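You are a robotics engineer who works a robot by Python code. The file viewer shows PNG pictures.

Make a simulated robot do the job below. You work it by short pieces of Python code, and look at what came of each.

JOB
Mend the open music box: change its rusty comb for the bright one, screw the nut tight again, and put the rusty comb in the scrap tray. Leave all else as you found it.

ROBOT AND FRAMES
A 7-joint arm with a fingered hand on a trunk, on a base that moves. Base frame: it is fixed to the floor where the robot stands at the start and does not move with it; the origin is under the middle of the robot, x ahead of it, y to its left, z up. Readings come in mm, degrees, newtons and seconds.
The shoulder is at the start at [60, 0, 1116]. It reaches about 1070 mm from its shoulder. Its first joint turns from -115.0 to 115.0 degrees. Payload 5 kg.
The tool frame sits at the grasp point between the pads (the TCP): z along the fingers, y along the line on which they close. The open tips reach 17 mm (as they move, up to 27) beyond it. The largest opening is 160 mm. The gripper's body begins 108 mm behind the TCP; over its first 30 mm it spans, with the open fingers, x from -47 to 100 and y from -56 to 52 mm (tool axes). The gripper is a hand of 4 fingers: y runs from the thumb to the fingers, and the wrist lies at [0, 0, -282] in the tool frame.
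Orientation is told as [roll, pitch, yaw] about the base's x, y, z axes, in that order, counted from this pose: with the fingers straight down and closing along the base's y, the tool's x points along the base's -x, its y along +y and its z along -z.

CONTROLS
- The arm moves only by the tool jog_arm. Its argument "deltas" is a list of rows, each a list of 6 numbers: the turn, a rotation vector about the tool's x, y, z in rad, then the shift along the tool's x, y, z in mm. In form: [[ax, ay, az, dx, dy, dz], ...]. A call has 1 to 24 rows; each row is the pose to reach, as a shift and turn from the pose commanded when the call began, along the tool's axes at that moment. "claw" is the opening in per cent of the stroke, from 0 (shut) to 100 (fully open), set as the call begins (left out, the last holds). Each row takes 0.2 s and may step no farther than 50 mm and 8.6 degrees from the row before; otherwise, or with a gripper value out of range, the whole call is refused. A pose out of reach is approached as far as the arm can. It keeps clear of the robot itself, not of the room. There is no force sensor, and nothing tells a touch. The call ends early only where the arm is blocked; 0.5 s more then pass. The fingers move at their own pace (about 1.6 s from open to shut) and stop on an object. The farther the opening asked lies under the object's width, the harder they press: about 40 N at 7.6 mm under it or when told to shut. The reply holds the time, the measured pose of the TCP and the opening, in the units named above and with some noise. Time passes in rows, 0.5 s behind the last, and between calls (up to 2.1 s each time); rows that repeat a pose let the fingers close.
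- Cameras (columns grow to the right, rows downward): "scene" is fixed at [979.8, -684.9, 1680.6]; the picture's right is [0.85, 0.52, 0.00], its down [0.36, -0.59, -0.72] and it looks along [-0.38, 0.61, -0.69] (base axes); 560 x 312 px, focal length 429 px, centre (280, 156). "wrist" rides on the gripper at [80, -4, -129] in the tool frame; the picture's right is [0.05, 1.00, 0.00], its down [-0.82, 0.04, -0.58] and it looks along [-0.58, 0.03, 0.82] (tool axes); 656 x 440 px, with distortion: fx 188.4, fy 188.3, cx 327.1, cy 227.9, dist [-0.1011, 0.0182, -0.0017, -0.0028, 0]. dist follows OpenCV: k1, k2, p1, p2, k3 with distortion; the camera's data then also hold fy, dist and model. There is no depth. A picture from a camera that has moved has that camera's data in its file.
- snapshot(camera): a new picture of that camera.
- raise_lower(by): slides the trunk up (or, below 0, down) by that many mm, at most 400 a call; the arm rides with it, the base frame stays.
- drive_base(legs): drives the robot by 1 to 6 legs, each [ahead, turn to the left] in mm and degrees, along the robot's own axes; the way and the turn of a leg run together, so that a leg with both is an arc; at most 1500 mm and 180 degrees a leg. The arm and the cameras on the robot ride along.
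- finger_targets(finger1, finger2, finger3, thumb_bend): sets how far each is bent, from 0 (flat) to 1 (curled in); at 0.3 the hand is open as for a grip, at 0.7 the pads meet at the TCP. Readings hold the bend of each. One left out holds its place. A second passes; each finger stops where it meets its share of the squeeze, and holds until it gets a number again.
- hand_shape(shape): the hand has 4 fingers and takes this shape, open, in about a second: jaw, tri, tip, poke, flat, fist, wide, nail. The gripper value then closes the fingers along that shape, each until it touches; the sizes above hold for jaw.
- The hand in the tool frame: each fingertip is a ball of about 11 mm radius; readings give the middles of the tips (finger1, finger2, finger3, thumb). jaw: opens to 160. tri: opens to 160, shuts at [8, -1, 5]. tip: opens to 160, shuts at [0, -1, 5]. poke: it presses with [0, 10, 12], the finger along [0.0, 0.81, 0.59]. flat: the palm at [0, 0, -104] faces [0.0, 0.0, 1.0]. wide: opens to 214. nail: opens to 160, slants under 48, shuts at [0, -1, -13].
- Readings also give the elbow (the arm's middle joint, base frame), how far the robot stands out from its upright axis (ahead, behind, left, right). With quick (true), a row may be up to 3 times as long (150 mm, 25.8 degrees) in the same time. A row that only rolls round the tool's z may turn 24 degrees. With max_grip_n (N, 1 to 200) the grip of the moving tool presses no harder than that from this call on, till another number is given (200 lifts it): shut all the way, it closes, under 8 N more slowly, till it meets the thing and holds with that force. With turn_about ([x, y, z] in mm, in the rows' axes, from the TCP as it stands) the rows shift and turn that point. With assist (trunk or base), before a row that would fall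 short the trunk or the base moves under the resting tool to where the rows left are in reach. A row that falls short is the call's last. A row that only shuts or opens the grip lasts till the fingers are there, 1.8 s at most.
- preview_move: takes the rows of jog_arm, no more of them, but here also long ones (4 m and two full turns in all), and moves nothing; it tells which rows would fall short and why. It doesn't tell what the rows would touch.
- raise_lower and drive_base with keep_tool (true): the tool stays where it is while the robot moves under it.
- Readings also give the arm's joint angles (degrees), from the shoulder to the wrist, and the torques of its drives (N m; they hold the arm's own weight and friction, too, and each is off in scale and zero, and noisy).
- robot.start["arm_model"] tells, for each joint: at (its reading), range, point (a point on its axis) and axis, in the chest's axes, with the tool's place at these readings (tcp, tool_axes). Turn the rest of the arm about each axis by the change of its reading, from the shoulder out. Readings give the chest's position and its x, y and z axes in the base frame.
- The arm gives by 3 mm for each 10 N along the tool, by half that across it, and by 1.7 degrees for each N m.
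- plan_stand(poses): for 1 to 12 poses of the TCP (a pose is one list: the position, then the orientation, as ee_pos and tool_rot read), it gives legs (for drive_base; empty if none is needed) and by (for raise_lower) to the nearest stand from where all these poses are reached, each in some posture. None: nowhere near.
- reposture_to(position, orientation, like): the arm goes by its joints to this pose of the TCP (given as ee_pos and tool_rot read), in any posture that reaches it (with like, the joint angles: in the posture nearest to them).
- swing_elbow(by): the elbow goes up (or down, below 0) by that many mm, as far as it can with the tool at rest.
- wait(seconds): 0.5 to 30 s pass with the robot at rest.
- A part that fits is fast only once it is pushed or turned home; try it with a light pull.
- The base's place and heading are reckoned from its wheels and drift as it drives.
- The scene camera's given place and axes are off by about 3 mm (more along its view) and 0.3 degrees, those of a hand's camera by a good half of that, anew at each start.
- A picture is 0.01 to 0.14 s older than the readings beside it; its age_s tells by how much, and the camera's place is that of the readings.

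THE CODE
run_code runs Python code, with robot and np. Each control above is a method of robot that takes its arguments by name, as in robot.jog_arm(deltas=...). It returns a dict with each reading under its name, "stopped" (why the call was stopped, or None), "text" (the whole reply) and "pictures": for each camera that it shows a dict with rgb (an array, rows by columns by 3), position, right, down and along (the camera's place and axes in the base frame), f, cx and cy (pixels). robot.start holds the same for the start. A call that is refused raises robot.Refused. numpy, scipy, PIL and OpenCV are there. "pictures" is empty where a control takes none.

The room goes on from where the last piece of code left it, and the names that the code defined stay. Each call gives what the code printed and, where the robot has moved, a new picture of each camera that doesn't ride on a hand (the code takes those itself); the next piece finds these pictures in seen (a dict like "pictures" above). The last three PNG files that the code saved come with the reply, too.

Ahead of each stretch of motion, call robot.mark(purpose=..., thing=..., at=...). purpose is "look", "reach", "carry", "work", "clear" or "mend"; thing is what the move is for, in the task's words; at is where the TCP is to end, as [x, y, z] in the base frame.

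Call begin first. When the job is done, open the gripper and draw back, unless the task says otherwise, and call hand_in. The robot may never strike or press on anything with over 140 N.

Request:
begin()

```text
The code runs in /workdir/runs/start0.
clock: 0.0
ee_pos: [496.5, -227.3, 974.4]
tool_rot: [0.0, 0.0, 0.0]
finger_gap: 159.9
shape: jaw
bend: [0.3, 0.3, 0.3, 0.3]
fingertips: [[30.4, 90.0, 6.9], [0.4, 89.9, 7.2], [-29.8, 90.1, 6.6], [-0.2, -92.4, 4.5]]
joint angles: [34.3, 16.8, 6.9, 112.2, -18.0, 59.1, -132.1]
joint torques: [1.27, -21.86, 2.94, -12.65, -0.01, -0.01, 0.44]
elbow: [185.2, -80.7, 1474.8]
trunk travel left (down, up): [-725.0, 265.0]
robot x, y, heading: [2.0, 2.0, 0.4]
stands out: [563.0, 302.0, 345.0, 345.0]
chest position: [11.7, -0.7, 1118.0]
chest axes: [[0.9999, 0.0, -0.0112], [0.0, 1.0, 0.0006], [0.0112, -0.0006, 0.9999]]
at 0 s; pictures: scene
```

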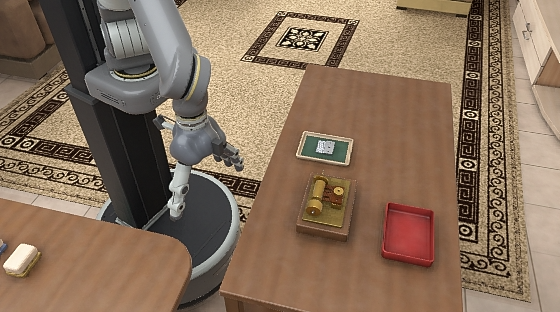

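```python
from PIL import Image
import cv2
print(robot.start.keys())
print(robot.start['arm_model'])
p=robot.start['pictures']['scene']
print({k:v for k,v in p.items() if k!='rgb'})
im=Image.fromarray(p['rgb']); im.crop((270,110,460,280)).resize((1330,1190),Image.BICUBIC).save('s0.png')
r=robot.snapshot(camera='wrist')
print(r['text'])
w=r['pictures']['wrist']
print({k:v for k,v in w.items() if k!='rgb'})
Image.fromarray(w['rgb']).resize((1312,880),Image.BICUBIC).save('w0.png')
```

```text
dict_keys(['stopped', 'text', 'clock', 'ee_pos', 'tool_rot', 'finger_gap', 'shape', 'bend', 'fingertips', 'joint angles', 'joint torques', 'elbow', 'trunk travel left (down, up)', 'robot x, y, heading', 'stands out', 'chest position', 'chest axes', 'pictures', 'arm_model'])
{'at': [34.34, 16.84, 6.94, 112.23, -18.03, 59.06, -132.11], 'range': [[-112.0, 112.0], [-18.0, 155.0], [-147.0, 147.0], [2.0, 147.0], [-164.0, 164.0], [-164.0, 164.0], [-172.0, 172.0]], 'point': [[48.7, 0.6, -101.6], [47.6, 0.6, -1.6], [74.1, -18.3, 109.8], [169.8, -79.6, 358.7], [279.7, -135.2, 311.7], [468.4, -226.7, 145.9], [470.0, -226.7, 75.9]], 'axis': [[0.0112, -0.0006, -0.9999], [0.5641, 0.8257, 0.0058], [0.2284, -0.1629, 0.9598], [0.4641, 0.8849, 0.0397], [0.7058, -0.3424, -0.6202], [0.5917, 0.642, -0.4875], [0.0221, -0.0004, -0.9998]], 'slides': [False, False, False, False, False, False, False], 'tcp': [474.6, -226.8, -135.7], 'tool_axes': [[-0.9998, 0.0003, -0.0221], [0.0003, 1.0, -0.0004], [0.0221, -0.0004, -0.9998]]}
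{'position': array([ 979.8, -684.9, 1680.6]), 'right': array([0.8515, 0.5244, 0.    ]), 'down': array([ 0.3636, -0.5903, -0.7207]), 'along': array([-0.3779,  0.6136, -0.6933]), 'f': 428.6, 'cx': 280.0, 'cy': 156.0, 'age_s': 0.124}
taken
{'position': array([ 417.9, -231.8, 1102.8]), 'right': array([-4.990e-02,  9.988e-01, -3.000e-04]), 'down': array([0.8162, 0.041 , 0.5764]), 'along': array([ 0.5757,  0.0286, -0.8172]), 'f': 188.4, 'cx': 327.1, 'cy': 227.9, 'fy': 188.3, 'dist': array([-0.1011,  0.0182, -0.0017, -0.0028,  0.    ]), 'model': 'radial', 'age_s': 0.14}
at 0 s; pictures: s0.png, w0.png
```

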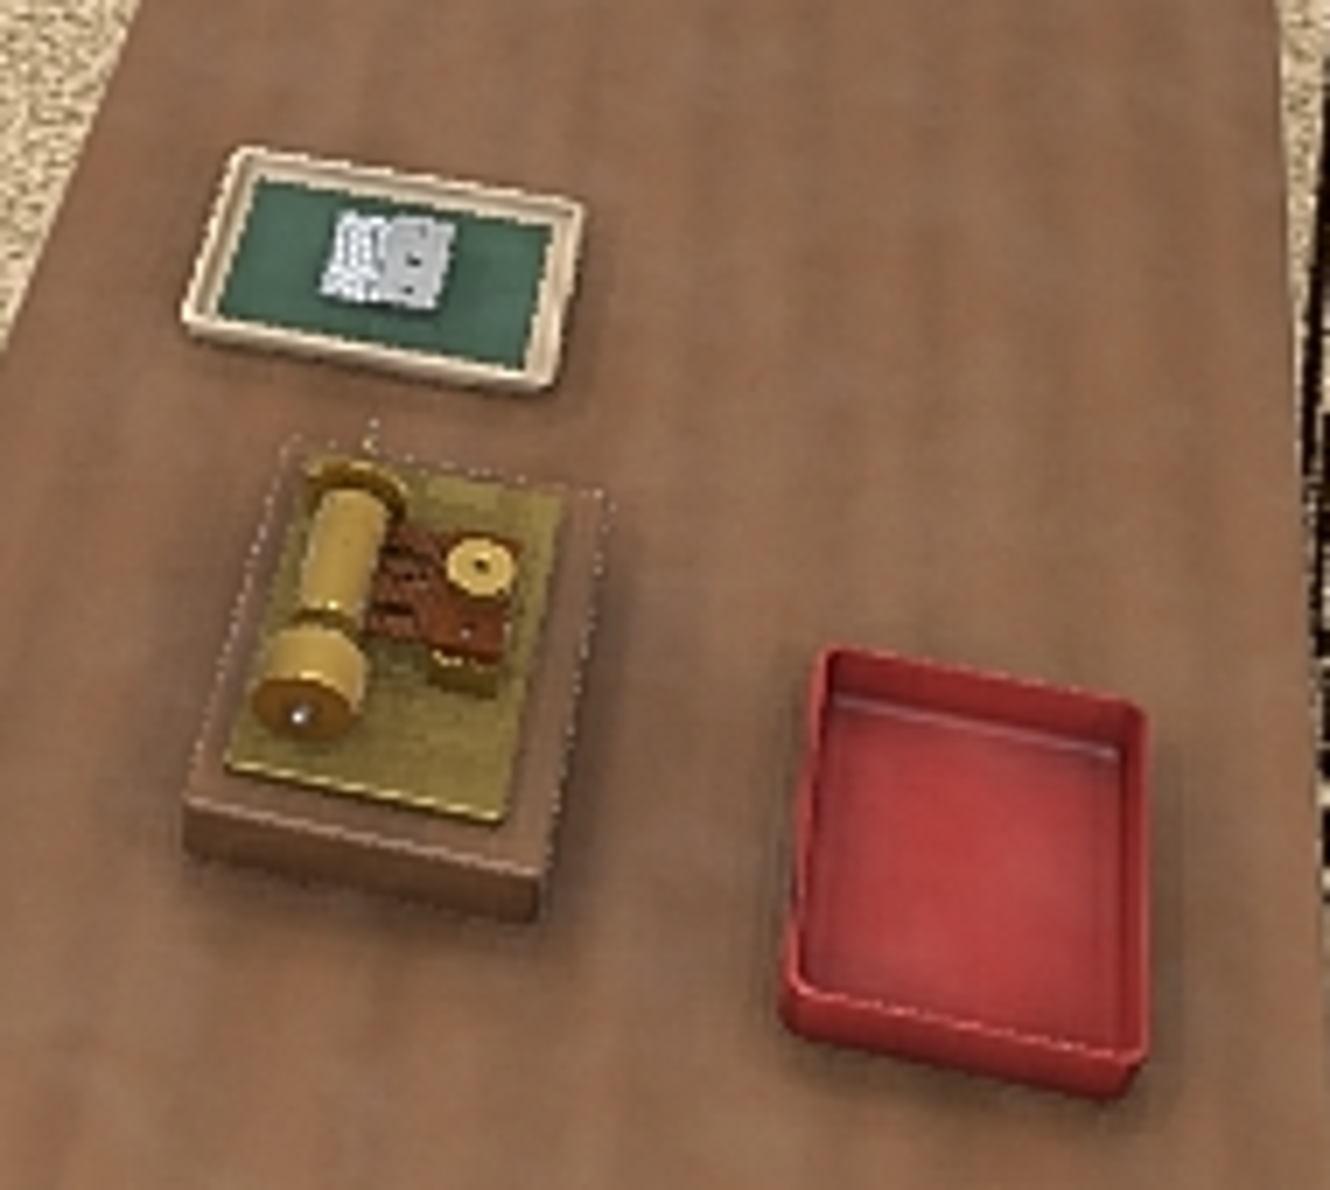

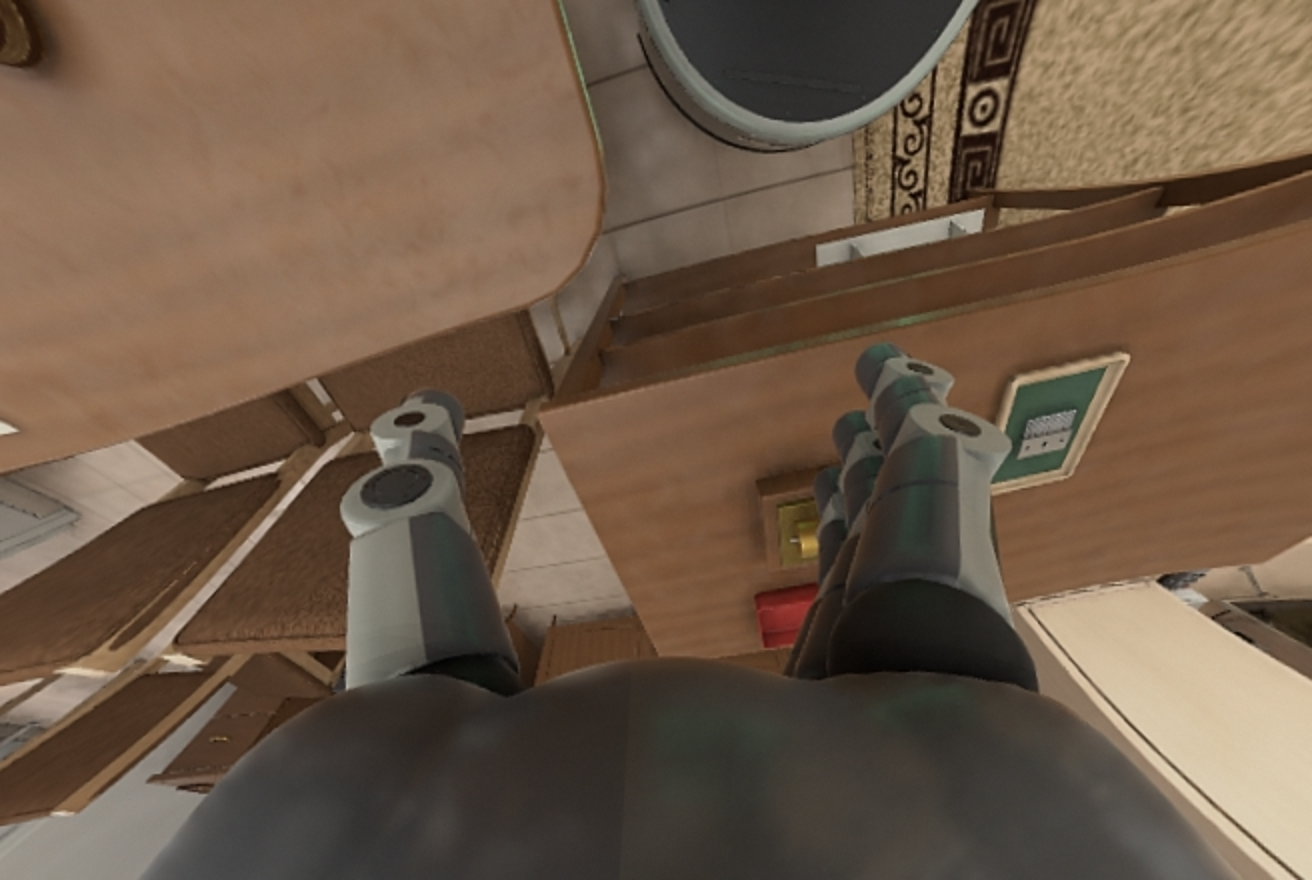

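```python
from scipy.spatial.transform import Rotation as Rot
def ray(p,u,v):
    if 'dist' in p:
        K=np.array([[p['f'],0,p['cx']],[0,p['fy'],p['cy']],[0,0,1]])
        x,y=cv2.undistortPointsIter(np.array([[[u,v]]],float),K,np.array(p['dist'],float),None,None,(3,100,1e-9))[0,0]
    else:
        x,y=(u-p['cx'])/p['f'],(v-p['cy'])/p['f']
    d=np.array(p['along'])+x*np.array(p['right'])+y*np.array(p['down'])
    return np.array(p['position'],float),d/np.linalg.norm(d)
def proj(p,P):
    P=np.atleast_2d(np.array(P,float))-p['position']
    c=np.stack([P@p['right'],P@p['down'],P@p['along']],1)
    x,y=c[:,0]/c[:,2],c[:,1]/c[:,2]
    if 'dist' in p:
        k1,k2,p1,p2,k3=p['dist']; r2=x*x+y*y; f=1+k1*r2+k2*r2*r2
        x,y=x*f+2*p1*x*y+p2*(r2+2*x*x),y*f+p1*(r2+2*y*y)+2*p2*x*y
        return np.stack([p['cx']+p['f']*x,p['cy']+p['fy']*y],1)
    return np.stack([p['cx']+p['f']*x,p['cy']+p['f']*y],1)
def onz(p,u,v,z):
    o,d=ray(p,u,v); return o+d*(z-o[2])/d[2]
def tri(obs):
    A=np.zeros((3,3));b=np.zeros(3);R=[ray(*o) for o in obs]
    for o,d in R:
        M=np.eye(3)-np.outer(d,d);A+=M;b+=M@o
    P=np.linalg.solve(A,b)
    return P.round(1),[round(float(np.linalg.norm(np.cross(P-o,d))),1) for o,d in R]
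def avg(cam,n=6):
    ps=[robot.snapshot(camera=cam)['pictures'][cam] for _ in range(n)]
    q=dict(ps[-1]); q['rgb']=np.mean([x['rgb'].astype(float) for x in ps],0).round().astype(np.uint8)
    for k in ['position','right','down','along']: q[k]=np.mean([x[k] for x in ps],0)
    return q
def crop(p,box,s,name,grid=10):
    from PIL import ImageDraw
    im=Image.fromarray(p['rgb']).crop(box).resize(((box[2]-box[0])*s,(box[3]-box[1])*s),Image.BICUBIC)
    d=ImageDraw.Draw(im)
    if grid:
        for u in range((box[0]//grid+1)*grid,box[2],grid):
            x=(u-box[0]+.5)*s; d.line([x,0,x,8],fill=(255,255,0)); d.text((x+2,8),str(u),fill=(255,255,0))
        for v in range((box[1]//grid+1)*grid,box[3],grid):
            y=(v-box[1]+.5)*s; d.line([0,y,8,y],fill=(255,255,0)); d.text((10,y-5),str(v),fill=(255,255,0))
    im.save(name); return im
S0=avg('scene',8); W0=avg('wrist',6)
crop(S0,(290,165,365,245),14,'s0.png'); crop(W0,(480,165,580,255),12,'w0.png'); crop(S0,(290,125,360,172),16,'s1.png')
sc=lambda x,y:(270+x/7-.5,110+y/7-.5)
wc=lambda x,y:(x/2-.5,y/2-.5)
print('hole',tri([(S0,*sc(414,260)),(W0,*wc(1047,443))]))
print('tray c',tri([(S0,*sc(240,146)),(W0,*wc(1129,353))]))
print('tray c',tri([(S0,*sc(184,325)),(W0,*wc(1011,378))]))
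print('tray c',tri([(S0,*sc(586,202)),(W0,*wc(1074,478))]))
print('table corner',tri([(S0,220,292),(W0,*wc(540,408))]))
print('box corner',tri([(S0,*sc(185,797)),(W0,*wc(760,497))]))
```

```text
hole (array([599.4, 217.3, 788.9]), [0.4, 0.4])
tray c (array([495.3, 247.5, 783.4]), [2.4, 2.4])
tray c (array([531.6, 132.7, 781.7]), [2.4, 2.4])
tray c (array([646.9, 293.9, 788.3]), [0.4, 0.4])
table corner (array([ 600.9, -337.1,  767.9]), [1.9, 1.9])
box corner (array([ 669. , -107.9,  813.4]), [3.3, 3.3])
at 0 s; pictures: s0.png, w0.png, s1.png
```

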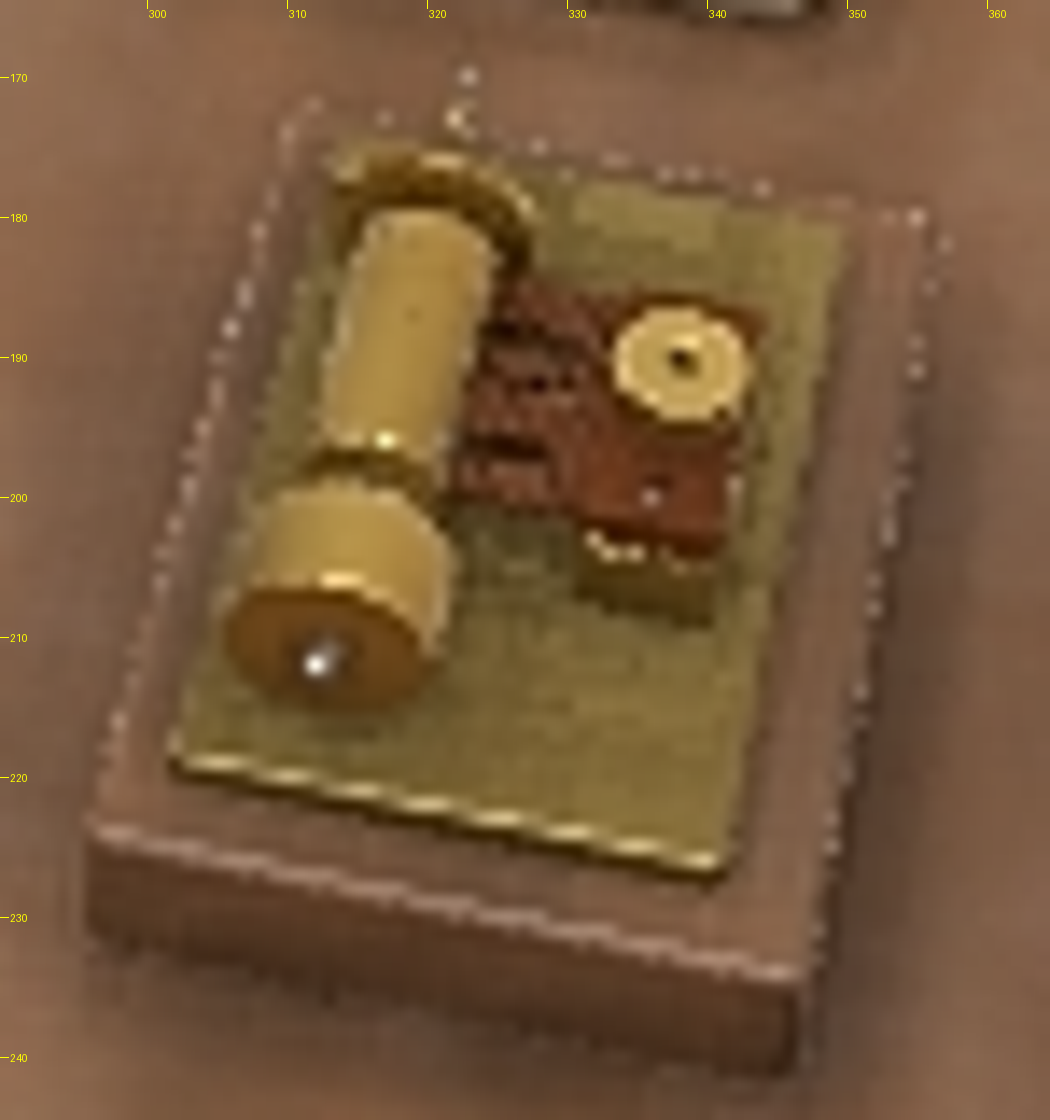

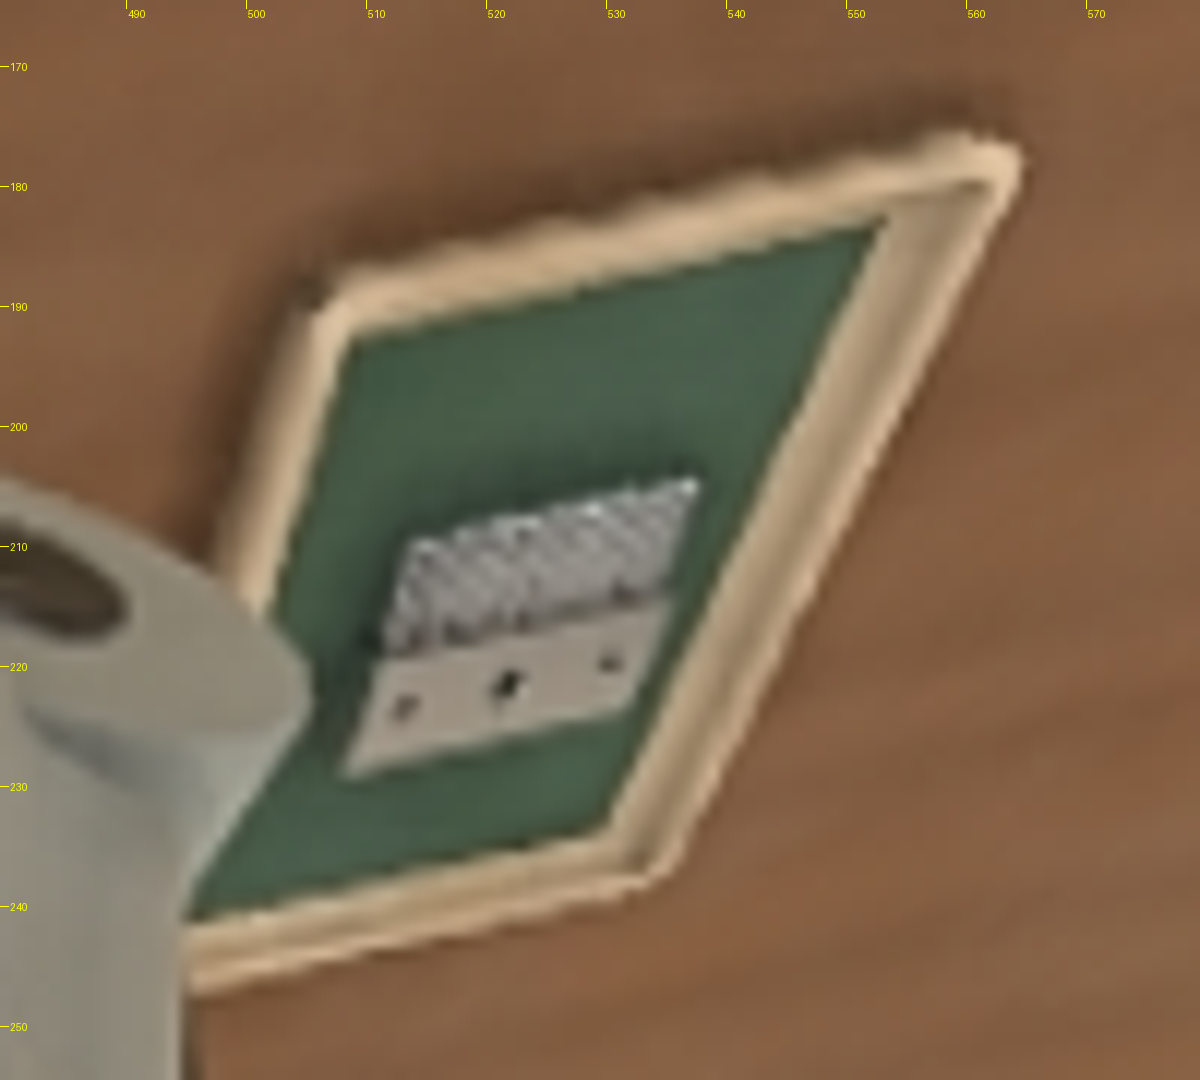

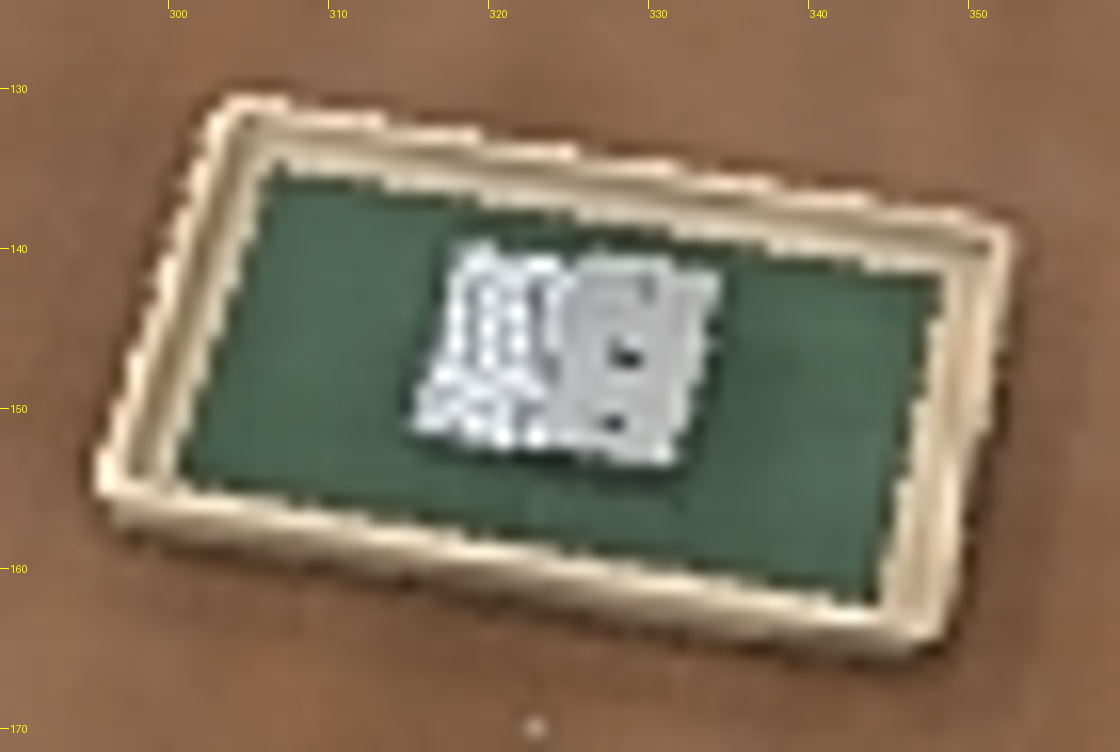

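```python
np.set_printoptions(suppress=True,precision=1,linewidth=150)
def S(u,v,z): return onz(S0,u,v,z)
for z in (805,812):
    print('box top',z,[S(u,v,z) for u,v in [(296,223.5),(346.5,234),(356,180),(311,171.5)]])
print('box bottom',S(296,231,770),S(345.5,241.5,770))
for z in (808,815): print('plate',[S(u,v,z) for u,v in [(301.5,218.5),(341.5,226),(350,181)]])
for z in (825,835,845,855): print('nut',z,S(338.2,190.2,z),S(333.2,190.2,z),S(343.2,190.2,z),'pin',S(336,200,z),'corners',S(340.5,203,z),S(344,186.5,z),S(322,200,z))
for z in (780,788): print('comb',[S(u,v,z) for u,v in [(315.3,151.5),(331.5,153.5),(334.6,141.5),(318,139.5),(328.5,146.7),(327.8,151),(330,142.5)]])
print('redtray',[S(*sc(x,y),800) for x,y in [(820,645),(1150,705),(1145,1060),(785,990)]])
print('redtray',[S(*sc(x,y),770) for x,y in [(785,1030),(1125,1100)]])
print(tri([(S0,331.6,153.6),(W0,508,229.2)]),tri([(S0,334.6,141.5),(W0,531.5,223.3)]),tri([(S0,315.2,151.4),(W0,513.7,209.3)]),tri([(S0,318.3,139.4),(W0,538,204.3)]))
print(tri([(S0,328.6,146.7),(W0,521.7,221.3)]),tri([(S0,327.8,151),(W0,513.2,223.3)]),tri([(S0,330,142.5),(W0,530.2,219.6)]))
print('felt',tri([(S0,306.3,134.7),(W0,553.5,182.3)]),tri([(S0,348.7,141.5),(W0,530,233.5)]))
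print('table',S(220,292,770),S(307,64,770),S(450,83,770),S(464,311,770))
```

```text
box top 805 [array([666.3, -98.6, 805. ]), array([789. , -60.9, 805. ]), array([733.3, 118.9, 805. ]), array([610.8,  82.1, 805. ])]
box top 812 [array([ 668.8, -103.3,  812. ]), array([790.6, -65.9, 812. ]), array([735.3, 112.5, 812. ]), array([613.7,  76. , 812. ])]
box bottom [665.9 -96.1 770. ] [789.2 -58.3 770. ]
plate [array([671.4, -79.6, 808. ]), array([768.6, -47.5, 808. ]), array([721.6, 104. , 808. ])]
plate [array([673.9, -84.5, 815. ]), array([770.2, -52.6, 815. ]), array([723.6,  97.7, 815. ])]
nut 825 [714.   41.8 825. ] [702.7  34.8 825. ] [725.3  48.8 825. ] pin [724.1   8.2 825. ] corners [738.5   5.1 825. ] [721.4  61.9 825. ] [693.1 -10.9 825. ]
nut 835 [717.1  33.3 835. ] [705.9  26.4 835. ] [728.3  40.2 835. ] pin [727.1   0.1 835. ] corners [741.3  -2.9 835. ] [724.4  53.2 835. ] [696.4 -18.8 835. ]
nut 845 [720.2  24.8 845. ] [709.1  18.  845. ] [731.3  31.6 845. ] pin [730.1  -8.  845. ] corners [744.1 -11.  845. ] [727.4  44.4 845. ] [699.8 -26.7 845. ]
nut 855 [723.3  16.3 855. ] [712.4   9.6 855. ] [734.2  23.1 855. ] pin [733.1 -16.1 855. ] corners [746.9 -19.  855. ] [730.5  35.7 855. ] [703.1 -34.6 855. ]
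comb [array([570.6, 185.8, 780. ]), array([616.9, 203.9, 780. ]), array([600.5, 258.1, 780. ]), array([551.7, 239.1, 780. ]), array([595.1, 226.4, 780. ]), array([602.2, 207.9, 780. ]), array([590.3, 246.3, 780. ])]
comb [array([574.2, 178.1, 788. ]), array([620.1, 196. , 788. ]), array([603.9, 249.7, 788. ]), array([555.5, 230.9, 788. ]), array([598.6, 218.4, 788. ]), array([605.5, 200. , 788. ]), array([593.8, 238. , 788. ])]
redtray [array([834.2,  94.1, 800. ]), array([950.2, 131.3, 800. ]), array([995.2, -20.3, 800. ]), array([881.3, -58. , 800. ])]
redtray [array([884.2, -52.2, 770. ]), array([994.7, -17. , 770. ])]
(array([622.2, 191.5, 790.6]), [1.3, 1.3]) (array([604.8, 247.5, 788.4]), [1.3, 1.3]) (array([573.8, 178. , 786.1]), [1.6, 1.6]) (array([557.3, 229.1, 788. ]), [2.0, 2.0])
(array([600.2, 215.2, 789.5]), [1.3, 1.3]) (array([606.8, 196.8, 789.2]), [1.5, 1.5]) (array([594.9, 235.3, 789. ]), [1.2, 1.2])
felt (array([510.2, 237.5, 780.4]), [1.4, 1.4]) (array([639. , 279.4, 779.9]), [1.5, 1.5])
table [ 602.8 -336.4  770. ] [299.6 622.6 770. ] [816.9 786.8 770. ] [1093.5  -88.1  770. ]
at 0 s; pictures: none, as the robot has not moved
```

```python
from scipy.spatial.transform import Slerp
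R0=np.diag([-1.,1,-1])
def RM(rpy): return Rot.from_euler('xyz',rpy,degrees=True).as_matrix()@R0
cmd={'p':np.array([496.5,-227.3,974.4]),'e':np.array([0.,0,0])}
def rows_for(poses):
    Rc=RM(cmd['e']); out=[]
    for p,e in poses:
        rv=Rot.from_matrix(Rc.T@RM(e)).as_rotvec()
        out.append([float(x) for x in list(rv)+list(Rc.T@(np.array(p,float)-cmd['p']))])
    return out
def line(p1,e1,n=None,p0=None,e0=None,mm=40,deg=8,ease=False):
    p0=cmd['p'] if p0 is None else np.array(p0,float); e0=cmd['e'] if e0 is None else np.array(e0,float)
    p1=np.array(p1,float); e1=np.array(e1,float)
    if n is None: n=max(1,int(np.ceil(max(np.linalg.norm(p1-p0)/mm,np.linalg.norm(e1-e0)/deg))))
    return [(p0+(p1-p0)*t,e0+(e1-e0)*t) for t in np.arange(1,n+1)/n]
def show(r):
    print({k:r.get(k) for k in ['stopped','clock','ee_pos','tool_rot','finger_gap','joint angles']})
def go(poses,quiet=False,**kw):
    global last
    r=robot.jog_arm(deltas=rows_for(poses),**kw); last=r
    cmd['p']=np.array(poses[-1][0],float); cmd['e']=np.array(poses[-1][1],float)
    if not quiet: show(r)
    if r['stopped']: print('STOPPED',r['text'])
    return r
def prev(poses):
    r=robot.preview_move(deltas=rows_for(poses)); print(r['text']); return r
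r=robot.snapshot(camera='scene'); print(r.keys())
P=line([705,22,915],[0,0,-73],n=4)
P+=line([718,30,900],[0,0,-253],n=8,p0=P[-1][0],e0=P[-1][1])
P+=line([718,30,840],[0,0,-253],n=1,p0=P[-1][0],e0=P[-1][1])
P+=line([718,30,840],[0,0,60],n=10,p0=P[-1][0],e0=P[-1][1])
r=prev(P); print(r.keys())
r=prev(line([900,33,800],[0,0,17],n=5))
r=prev(line([900,33,800],[0,-15,17],n=5))
```

```text
dict_keys(['stopped', 'text', 'taken', 'pictures'])
would fall short: row 9, 10, 11, 12, 13, 14, 15, 16 (row 9: joint 7 at its end (1 is at the shoulder); short by 1.0 mm and 83.0 degrees; another posture of the arm reaches the last pose; with assist the robot looks for a place from which the rows are in reach)
fingertips at the last pose, as now bent (base frame): [[624.0, 49.0, 832.0], [639.0, 75.0, 832.0], [654.0, 101.0, 832.0], [796.0, -16.0, 835.0]]
dict_keys(['stopped', 'text', 'would fall short', 'fingertips at the last pose, as now bent (base frame)', 'pictures'])
would fall short: row 5 (row 5: the arm is stretched; short by 68.0 mm and 2.0 degrees; no clear posture reaches the last pose from here; it does with the base 200.0 mm ahead and 0.0 to the left; it does with the tool turned by [9.0, -29.0, 0.0] degrees about the base axes; with assist the robot looks for a place from which the rows are in reach)
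fingertips at the last pose, as now bent (base frame): [[844.0, 110.0, 792.0], [873.0, 119.0, 792.0], [901.0, 128.0, 792.0], [926.0, -55.0, 795.0]]
every row is in reach
fingertips at the last pose, as now bent (base frame): [[847.0, 111.0, 784.0], [874.0, 120.0, 792.0], [902.0, 128.0, 800.0], [927.0, -55.0, 795.0]]
at 0 s; pictures: scene
```

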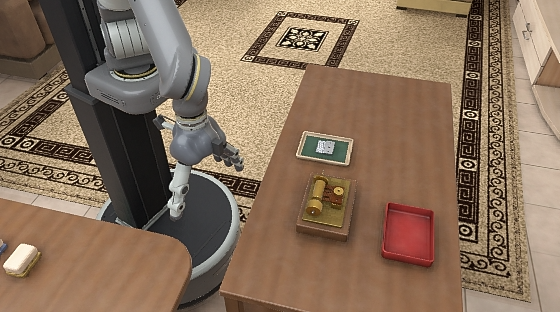

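```python
def rows_for(poses):
    Rc=RM(cmd['e']); out=[]; pv=np.zeros(3)
    for p,e in poses:
        rv=Rot.from_matrix(Rc.T@RM(e)).as_rotvec(); a=np.linalg.norm(rv)
        if a>1e-9:
            rv=min([rv/a*(a+2*np.pi*k) for k in (-2,-1,0,1)],key=lambda x:np.linalg.norm(x-pv))
        pv=rv
        out.append([float(x) for x in list(rv)+list(Rc.T@(np.array(p,float)-cmd['p']))])
    return out
r=prev(P)
for y in (-270,-285,-300):
    P=line([705,22,915],[0,0,-73],n=4)
    P+=line([718,30,840],[0,0,y],n=8,p0=P[-1][0],e0=P[-1][1]); r=prev(P)
for y in (50,60,70,80):
    r=prev(line([718,30,840],[0,0,y],n=5))
```

```text
every row is in reach
fingertips at the last pose, as now bent (base frame): [[624.0, 49.0, 832.0], [639.0, 75.0, 832.0], [654.0, 101.0, 832.0], [796.0, -16.0, 835.0]]
every row is in reach
fingertips at the last pose, as now bent (base frame): [[627.0, 0.0, 832.0], [627.0, 30.0, 832.0], [627.0, 60.0, 832.0], [809.0, 30.0, 835.0]]
every row is in reach
fingertips at the last pose, as now bent (base frame): [[622.0, 24.0, 832.0], [630.0, 53.0, 832.0], [638.0, 82.0, 832.0], [806.0, 6.0, 835.0]]
every row is in reach
fingertips at the last pose, as now bent (base frame): [[624.0, 49.0, 832.0], [639.0, 75.0, 832.0], [654.0, 101.0, 832.0], [796.0, -16.0, 835.0]]
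every row is in reach
fingertips at the last pose, as now bent (base frame): [[629.0, 65.0, 832.0], [648.0, 88.0, 832.0], [667.0, 111.0, 832.0], [787.0, -29.0, 835.0]]
every row is in reach
fingertips at the last pose, as now bent (base frame): [[624.0, 49.0, 832.0], [639.0, 75.0, 832.0], [654.0, 101.0, 832.0], [796.0, -16.0, 835.0]]
every row is in reach
fingertips at the last pose, as now bent (base frame): [[622.0, 33.0, 832.0], [632.0, 61.0, 832.0], [643.0, 89.0, 832.0], [803.0, -1.0, 835.0]]
every row is in reach
fingertips at the last pose, as now bent (base frame): [[623.0, 16.0, 832.0], [628.0, 46.0, 832.0], [633.0, 75.0, 832.0], [807.0, 14.0, 835.0]]
at 0 s; pictures: scene
```

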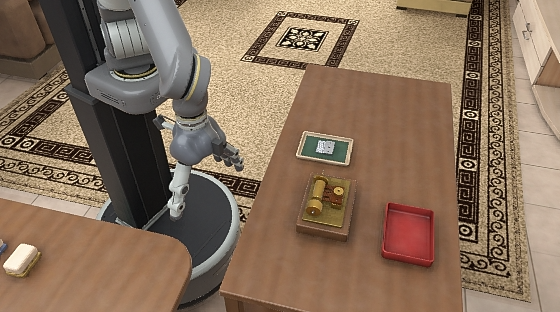

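```python
robot.mark(purpose='reach',thing='nut',at=[718,30,840])
r=go(line([708,25,905],[0,0,-73],n=10),claw=60)
W1=avg('wrist',5)
print({k:v for k,v in W1.items() if k!='rgb'})
print(r['text'])
Image.fromarray(W1['rgb']).resize((1312,880),Image.BICUBIC).save('w0.png')
u,v=proj(W1,[710,25,835])[0].astype(int)
crop(W1,(u-75,v-60,u+75,v+60),9,'w1.png')
```

```text
{'stopped': None, 'clock': 3.1, 'ee_pos': [704.6, 24.3, 902.8], 'tool_rot': [0.0, 0.2, -72.9], 'finger_gap': 95.1, 'joint angles': [-4.5, 41.5, -3.5, 82.8, -14.6, 64.8, -34.5]}
{'position': array([ 678. ,  100.5, 1032.1]), 'right': array([ 0.9,  0.3, -0. ]), 'down': array([ 0.3, -0.8,  0.6]), 'along': array([ 0.2, -0.5, -0.8]), 'f': 188.4, 'cx': 327.1, 'cy': 227.9, 'fy': 188.3, 'dist': array([-0.1,  0. , -0. , -0. ,  0. ]), 'model': 'radial', 'age_s': 0.131}
clock: 3.1
ee_pos: [704.6, 24.3, 902.8]
tool_rot: [0.0, 0.2, -72.9]
finger_gap: 95.1
shape: jaw
bend: [0.46, 0.46, 0.46, 0.47]
fingertips: [[29.6, 57.8, 6.7], [0.7, 58.6, 6.4], [-29.9, 58.0, 5.5], [-0.3, -60.7, 3.7]]
joint angles: [-4.5, 41.5, -3.5, 82.8, -14.6, 64.8, -34.5]
joint torques: [1.46, -31.37, 2.14, -13.1, 0.05, -0.17, 0.41]
elbow: [343.8, 21.1, 1378.7]
joints allow a turn about the tool's z of: [290.0, -160.0]
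trunk travel left (down, up): [-725.0, 265.0]
robot x, y, heading: [2.0, 2.0, 0.4]
stands out: [804.0, 302.0, 345.0, 345.0]
chest position: [11.8, -0.4, 1118.0]
chest axes: [[0.9999, 0.0001, -0.0113], [0.0, 1.0, 0.0003], [0.0113, -0.0003, 0.9999]]
at 3 s; pictures: scene, w0.png, w1.png
```

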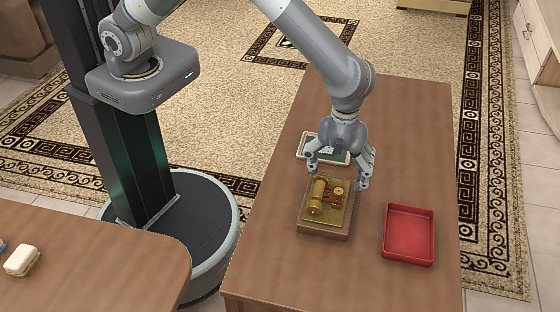

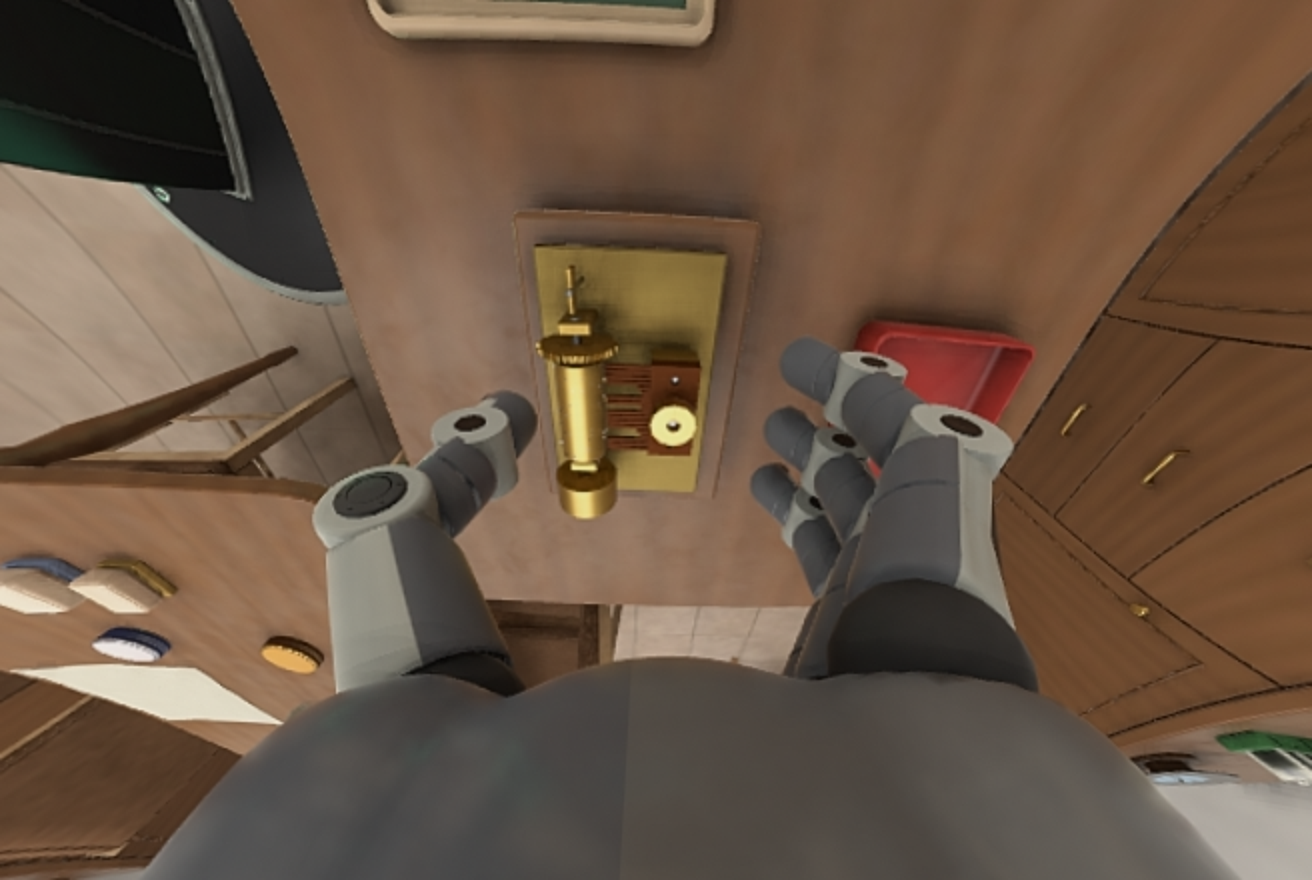

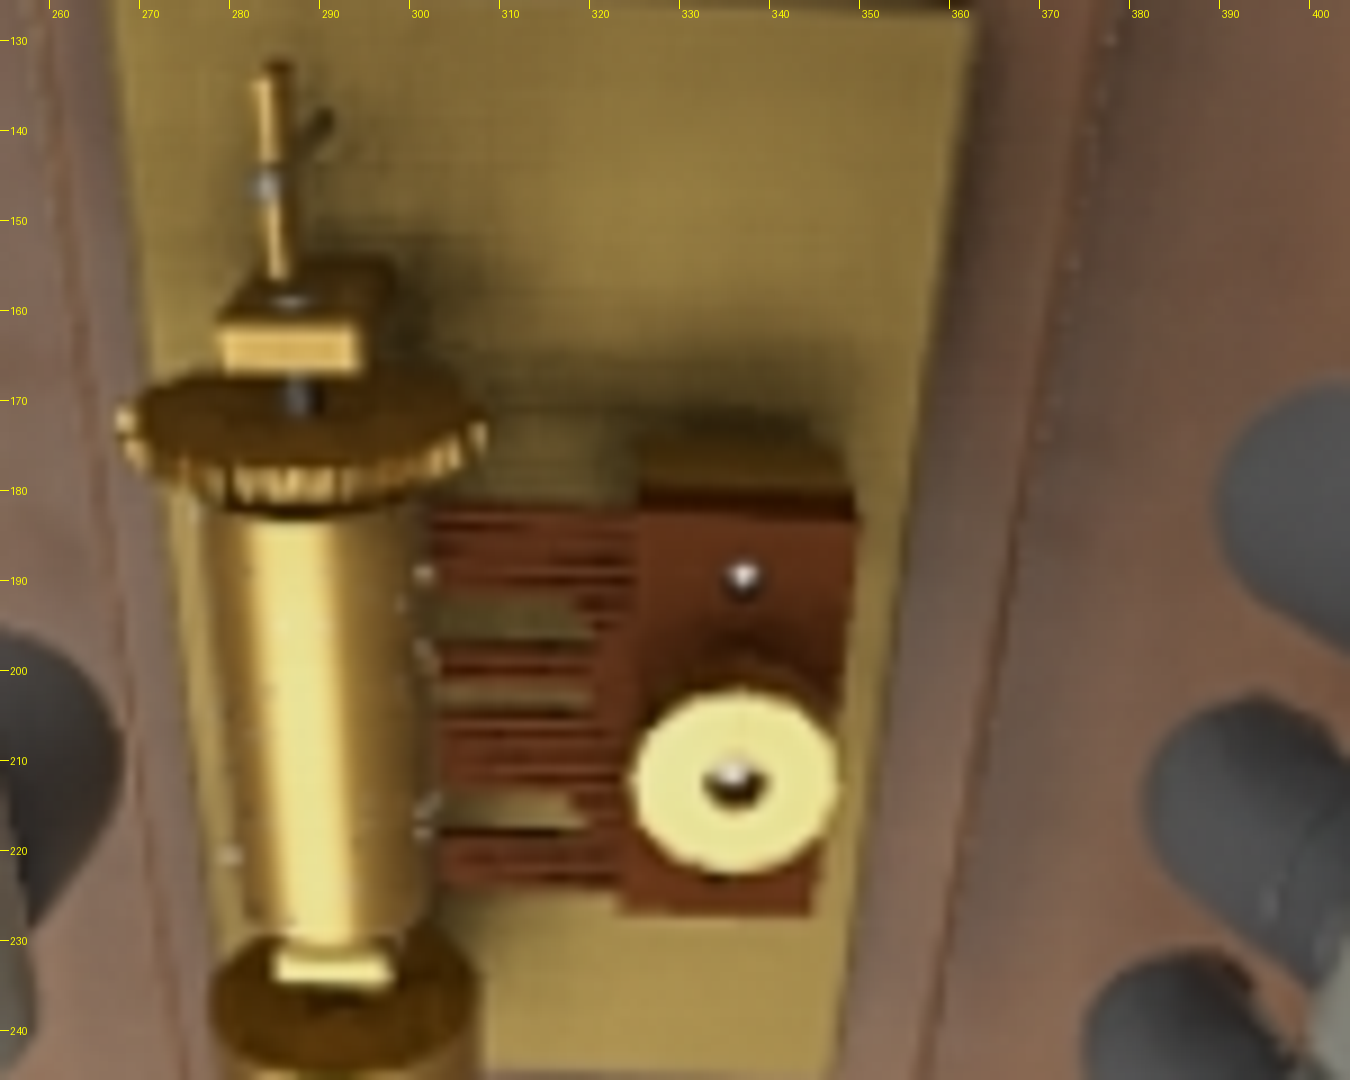

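```python
np.set_printoptions(suppress=True,precision=2,linewidth=150)
print(W1['position'],W1['right']*100,W1['down']*100,W1['along']*100)
print('nut top',tri([(S0,338.2,190.3),(W1,336.2,212.4)]))
print('comb c1 (+y,+x)',tri([(S0,344.2,186.6),(W1,349.7,183.3)]))
print('comb c2 (-y,+x)',tri([(S0,340.6,203),(W1,344.5,227.2)]))
print('comb c3 (-y,mid)',tri([(S0,330.3,201),(W1,323,227)]))
print('plate',tri([(S0,350,181),(W1,362.8,126.5)]),tri([(S0,341.5,226),(W1,347,245)]))
print('box',tri([(S0,356,180),(W1,379.5,110)]),tri([(S0,310.8,171.6),(W1,257,105)]))
print('gear top',tri([(S0,319.5,175.3),(W1,286.5,179.5)]))
print('gov top',tri([(S0,323,170),(W1,284,146)]))
for z in (828,831,834): print(z,[onz(W1,u,v,z) for u,v in [(349.7,183.3),(344.5,227.2),(323,227),(325,182.5),(302,181.5),(337,189.7)]])
for z in (840,843,846): print(z,[onz(W1,u,v,z) for u,v in [(336.2,212.4),(324.8,212.2),(347.6,212.6),(336.3,202.2),(336,222.6)]])
crop(W1,(315,170,360,235),20,'w1.png',5)
q=dict(W1); q['rgb']=(255*(W1['rgb']/255.)**0.5).astype(np.uint8); crop(q,(315,170,360,235),20,'w1.png',5)
```

```text
[ 678.   100.5 1032.1] [93.89 34.43 -0.1 ] [ 28.21 -76.79  57.51] [ 19.71 -54.02 -81.81]
nut top (array([723.3,  10.2, 860.9]), [2.1, 2.1])
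comb c1 (+y,+x) (array([727. ,  40.6, 848.1]), [2.2, 2.2])
comb c2 (-y,+x) (array([743.4, -13.1, 846.8]), [1.6, 1.6])
comb c3 (-y,mid) (array([718.7, -21.2, 847.7]), [1.4, 1.4])
plate (array([722.5,  93.1, 818.4]), [2.5, 2.5]) (array([769.4, -57.4, 820.2]), [2.3, 2.3])
box (array([733.1, 113.5, 809.5]), [1.8, 1.8]) (array([613.3,  74.1, 813.6]), [0.7, 0.7])
gear top (array([663.1,  28.6, 865.7]), [1.1, 1.1])
gov top (array([656.3,  56.1, 859.5]), [2.0, 2.0])
828 [array([730.01,  33.1 , 828.  ]), array([748.39, -25.27, 828.  ]), array([721.59, -34.77, 828.  ]), array([703.24,  24.18, 828.  ]), array([678.32,  16.36, 828.  ]), array([719.31,  20.71, 828.  ])]
831 [array([729.25,  34.09, 831.  ]), array([747.35, -23.42, 831.  ]), array([720.95, -32.78, 831.  ]), array([702.87,  25.3 , 831.  ]), array([678.32,  17.6 , 831.  ]), array([718.71,  21.88, 831.  ])]
834 [array([728.48,  35.08, 834.  ]), array([746.32, -21.57, 834.  ]), array([720.31, -30.8 , 834.  ]), array([702.5 ,  26.42, 834.  ]), array([678.31,  18.83, 834.  ]), array([718.1 ,  23.05, 834.  ])]
840 [array([726.67,  -1.66, 840.  ]), array([713.96,  -6.05, 840.  ]), array([739.42,   2.76, 840.  ]), array([721.81,  10.88, 840.  ]), array([731.77, -15.15, 840.  ])]
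843 [array([725.91,  -0.06, 843.  ]), array([713.4 ,  -4.39, 843.  ]), array([738.46,   4.28, 843.  ]), array([721.13,  12.28, 843.  ]), array([730.93, -13.35, 843.  ])]
846 [array([725.15,   1.53, 846.  ]), array([712.84,  -2.72, 846.  ]), array([737.5 ,   5.81, 846.  ]), array([720.44,  13.68, 846.  ]), array([730.09, -11.54, 846.  ])]
at 3 s; pictures: w1.png
```

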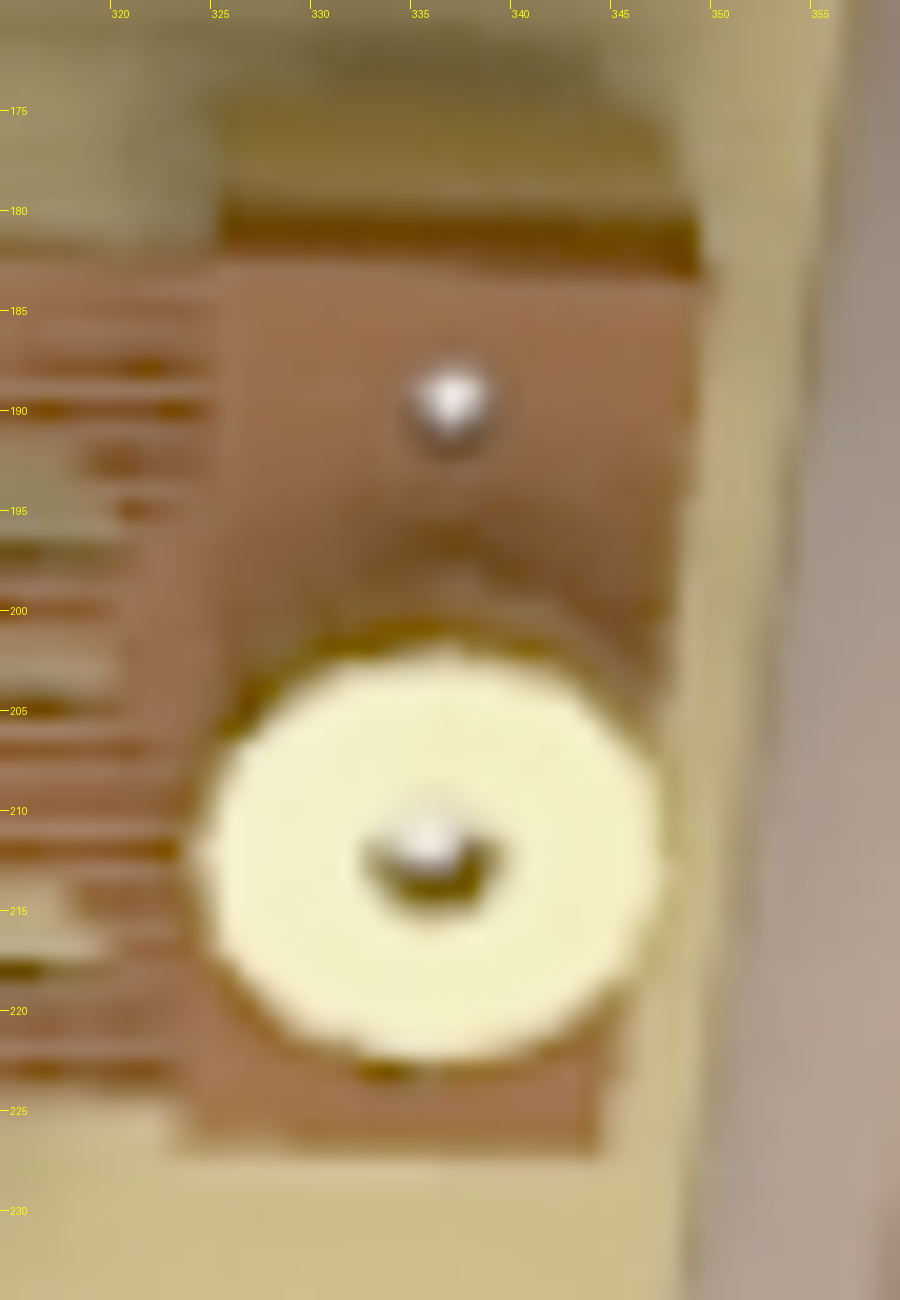

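```python
robot.mark(purpose='reach',thing='nut',at=[723,10,866])
r=robot.hand_shape(shape='tip'); print(r['text'])
r=go(line([726,11,897],[0,0,-163],n=11),claw=28)
print(r['text'])
W2=avg('wrist',5); W2['r']=r
Image.fromarray(W2['rgb']).resize((1312,880),Image.BICUBIC).save('w0.png')
u,v=proj(W2,[722,10,850])[0].astype(int)
def gam(p,g=0.6):
    q=dict(p); q['rgb']=(255*(p['rgb']/255.)**g).astype(np.uint8); return q
crop(gam(W2),(u-55,v-45,u+55,v+55),12,'w1.png')
```

```text
clock: 4.0
ee_pos: [704.5, 24.3, 902.8]
tool_rot: [0.0, 0.2, -72.9]
finger_gap: 160.0
shape: tip
bend: [0.06, 0.3, 0.06, 0.31]
fingertips: [[30.8, 120.1, -10.7], [-0.5, 90.1, 7.4], [-29.7, 119.7, -11.0], [1.0, -90.4, 4.9]]
joint angles: [-4.5, 41.5, -3.5, 82.8, -14.6, 64.8, -34.5]
joint torques: [0.99, -31.14, 1.93, -13.37, -0.04, -0.11, 0.41]
elbow: [343.8, 21.1, 1378.7]
trunk travel left (down, up): [-725.0, 265.0]
robot x, y, heading: [2.0, 2.0, 0.4]
stands out: [846.0, 302.0, 345.0, 345.0]
chest position: [11.8, -0.5, 1118.0]
chest axes: [[0.9999, 0.0, -0.0113], [0.0, 1.0, 0.0003], [0.0113, -0.0003, 0.9999]]
{'stopped': None, 'clock': 6.7, 'ee_pos': [725.9, 10.9, 896.3], 'tool_rot': [0.1, -0.1, -163.2], 'finger_gap': 43.9, 'joint angles': [-16.4, 47.2, -24.6, 77.9, 1.7, 69.1, 42.5]}
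clock: 6.7
ee_pos: [725.9, 10.9, 896.3]
tool_rot: [0.1, -0.1, -163.2]
finger_gap: 43.9
shape: tip
bend: [0.02, 0.6, 0.02, 0.58]
fingertips: [[29.8, 124.5, -13.8], [-0.1, 30.8, 6.0], [-30.2, 124.7, -14.4], [0.1, -34.7, 3.5]]
joint angles: [-16.4, 47.2, -24.6, 77.9, 1.7, 69.1, 42.5]
joint torques: [0.68, -31.26, -1.71, -12.76, -0.23, -0.25, 0.41]
elbow: [360.0, 71.5, 1352.4]
joints allow a turn about the tool's z of: [200.0, -240.0]
trunk travel left (down, up): [-725.0, 265.0]
robot x, y, heading: [2.0, 2.0, 0.4]
stands out: [829.0, 302.0, 345.0, 345.0]
chest position: [11.7, -0.5, 1118.0]
chest axes: [[0.9999, 0.0, -0.0112], [0.0, 1.0, 0.0004], [0.0112, -0.0004, 0.9999]]
at 7 s; pictures: scene, w0.png, w1.png
```

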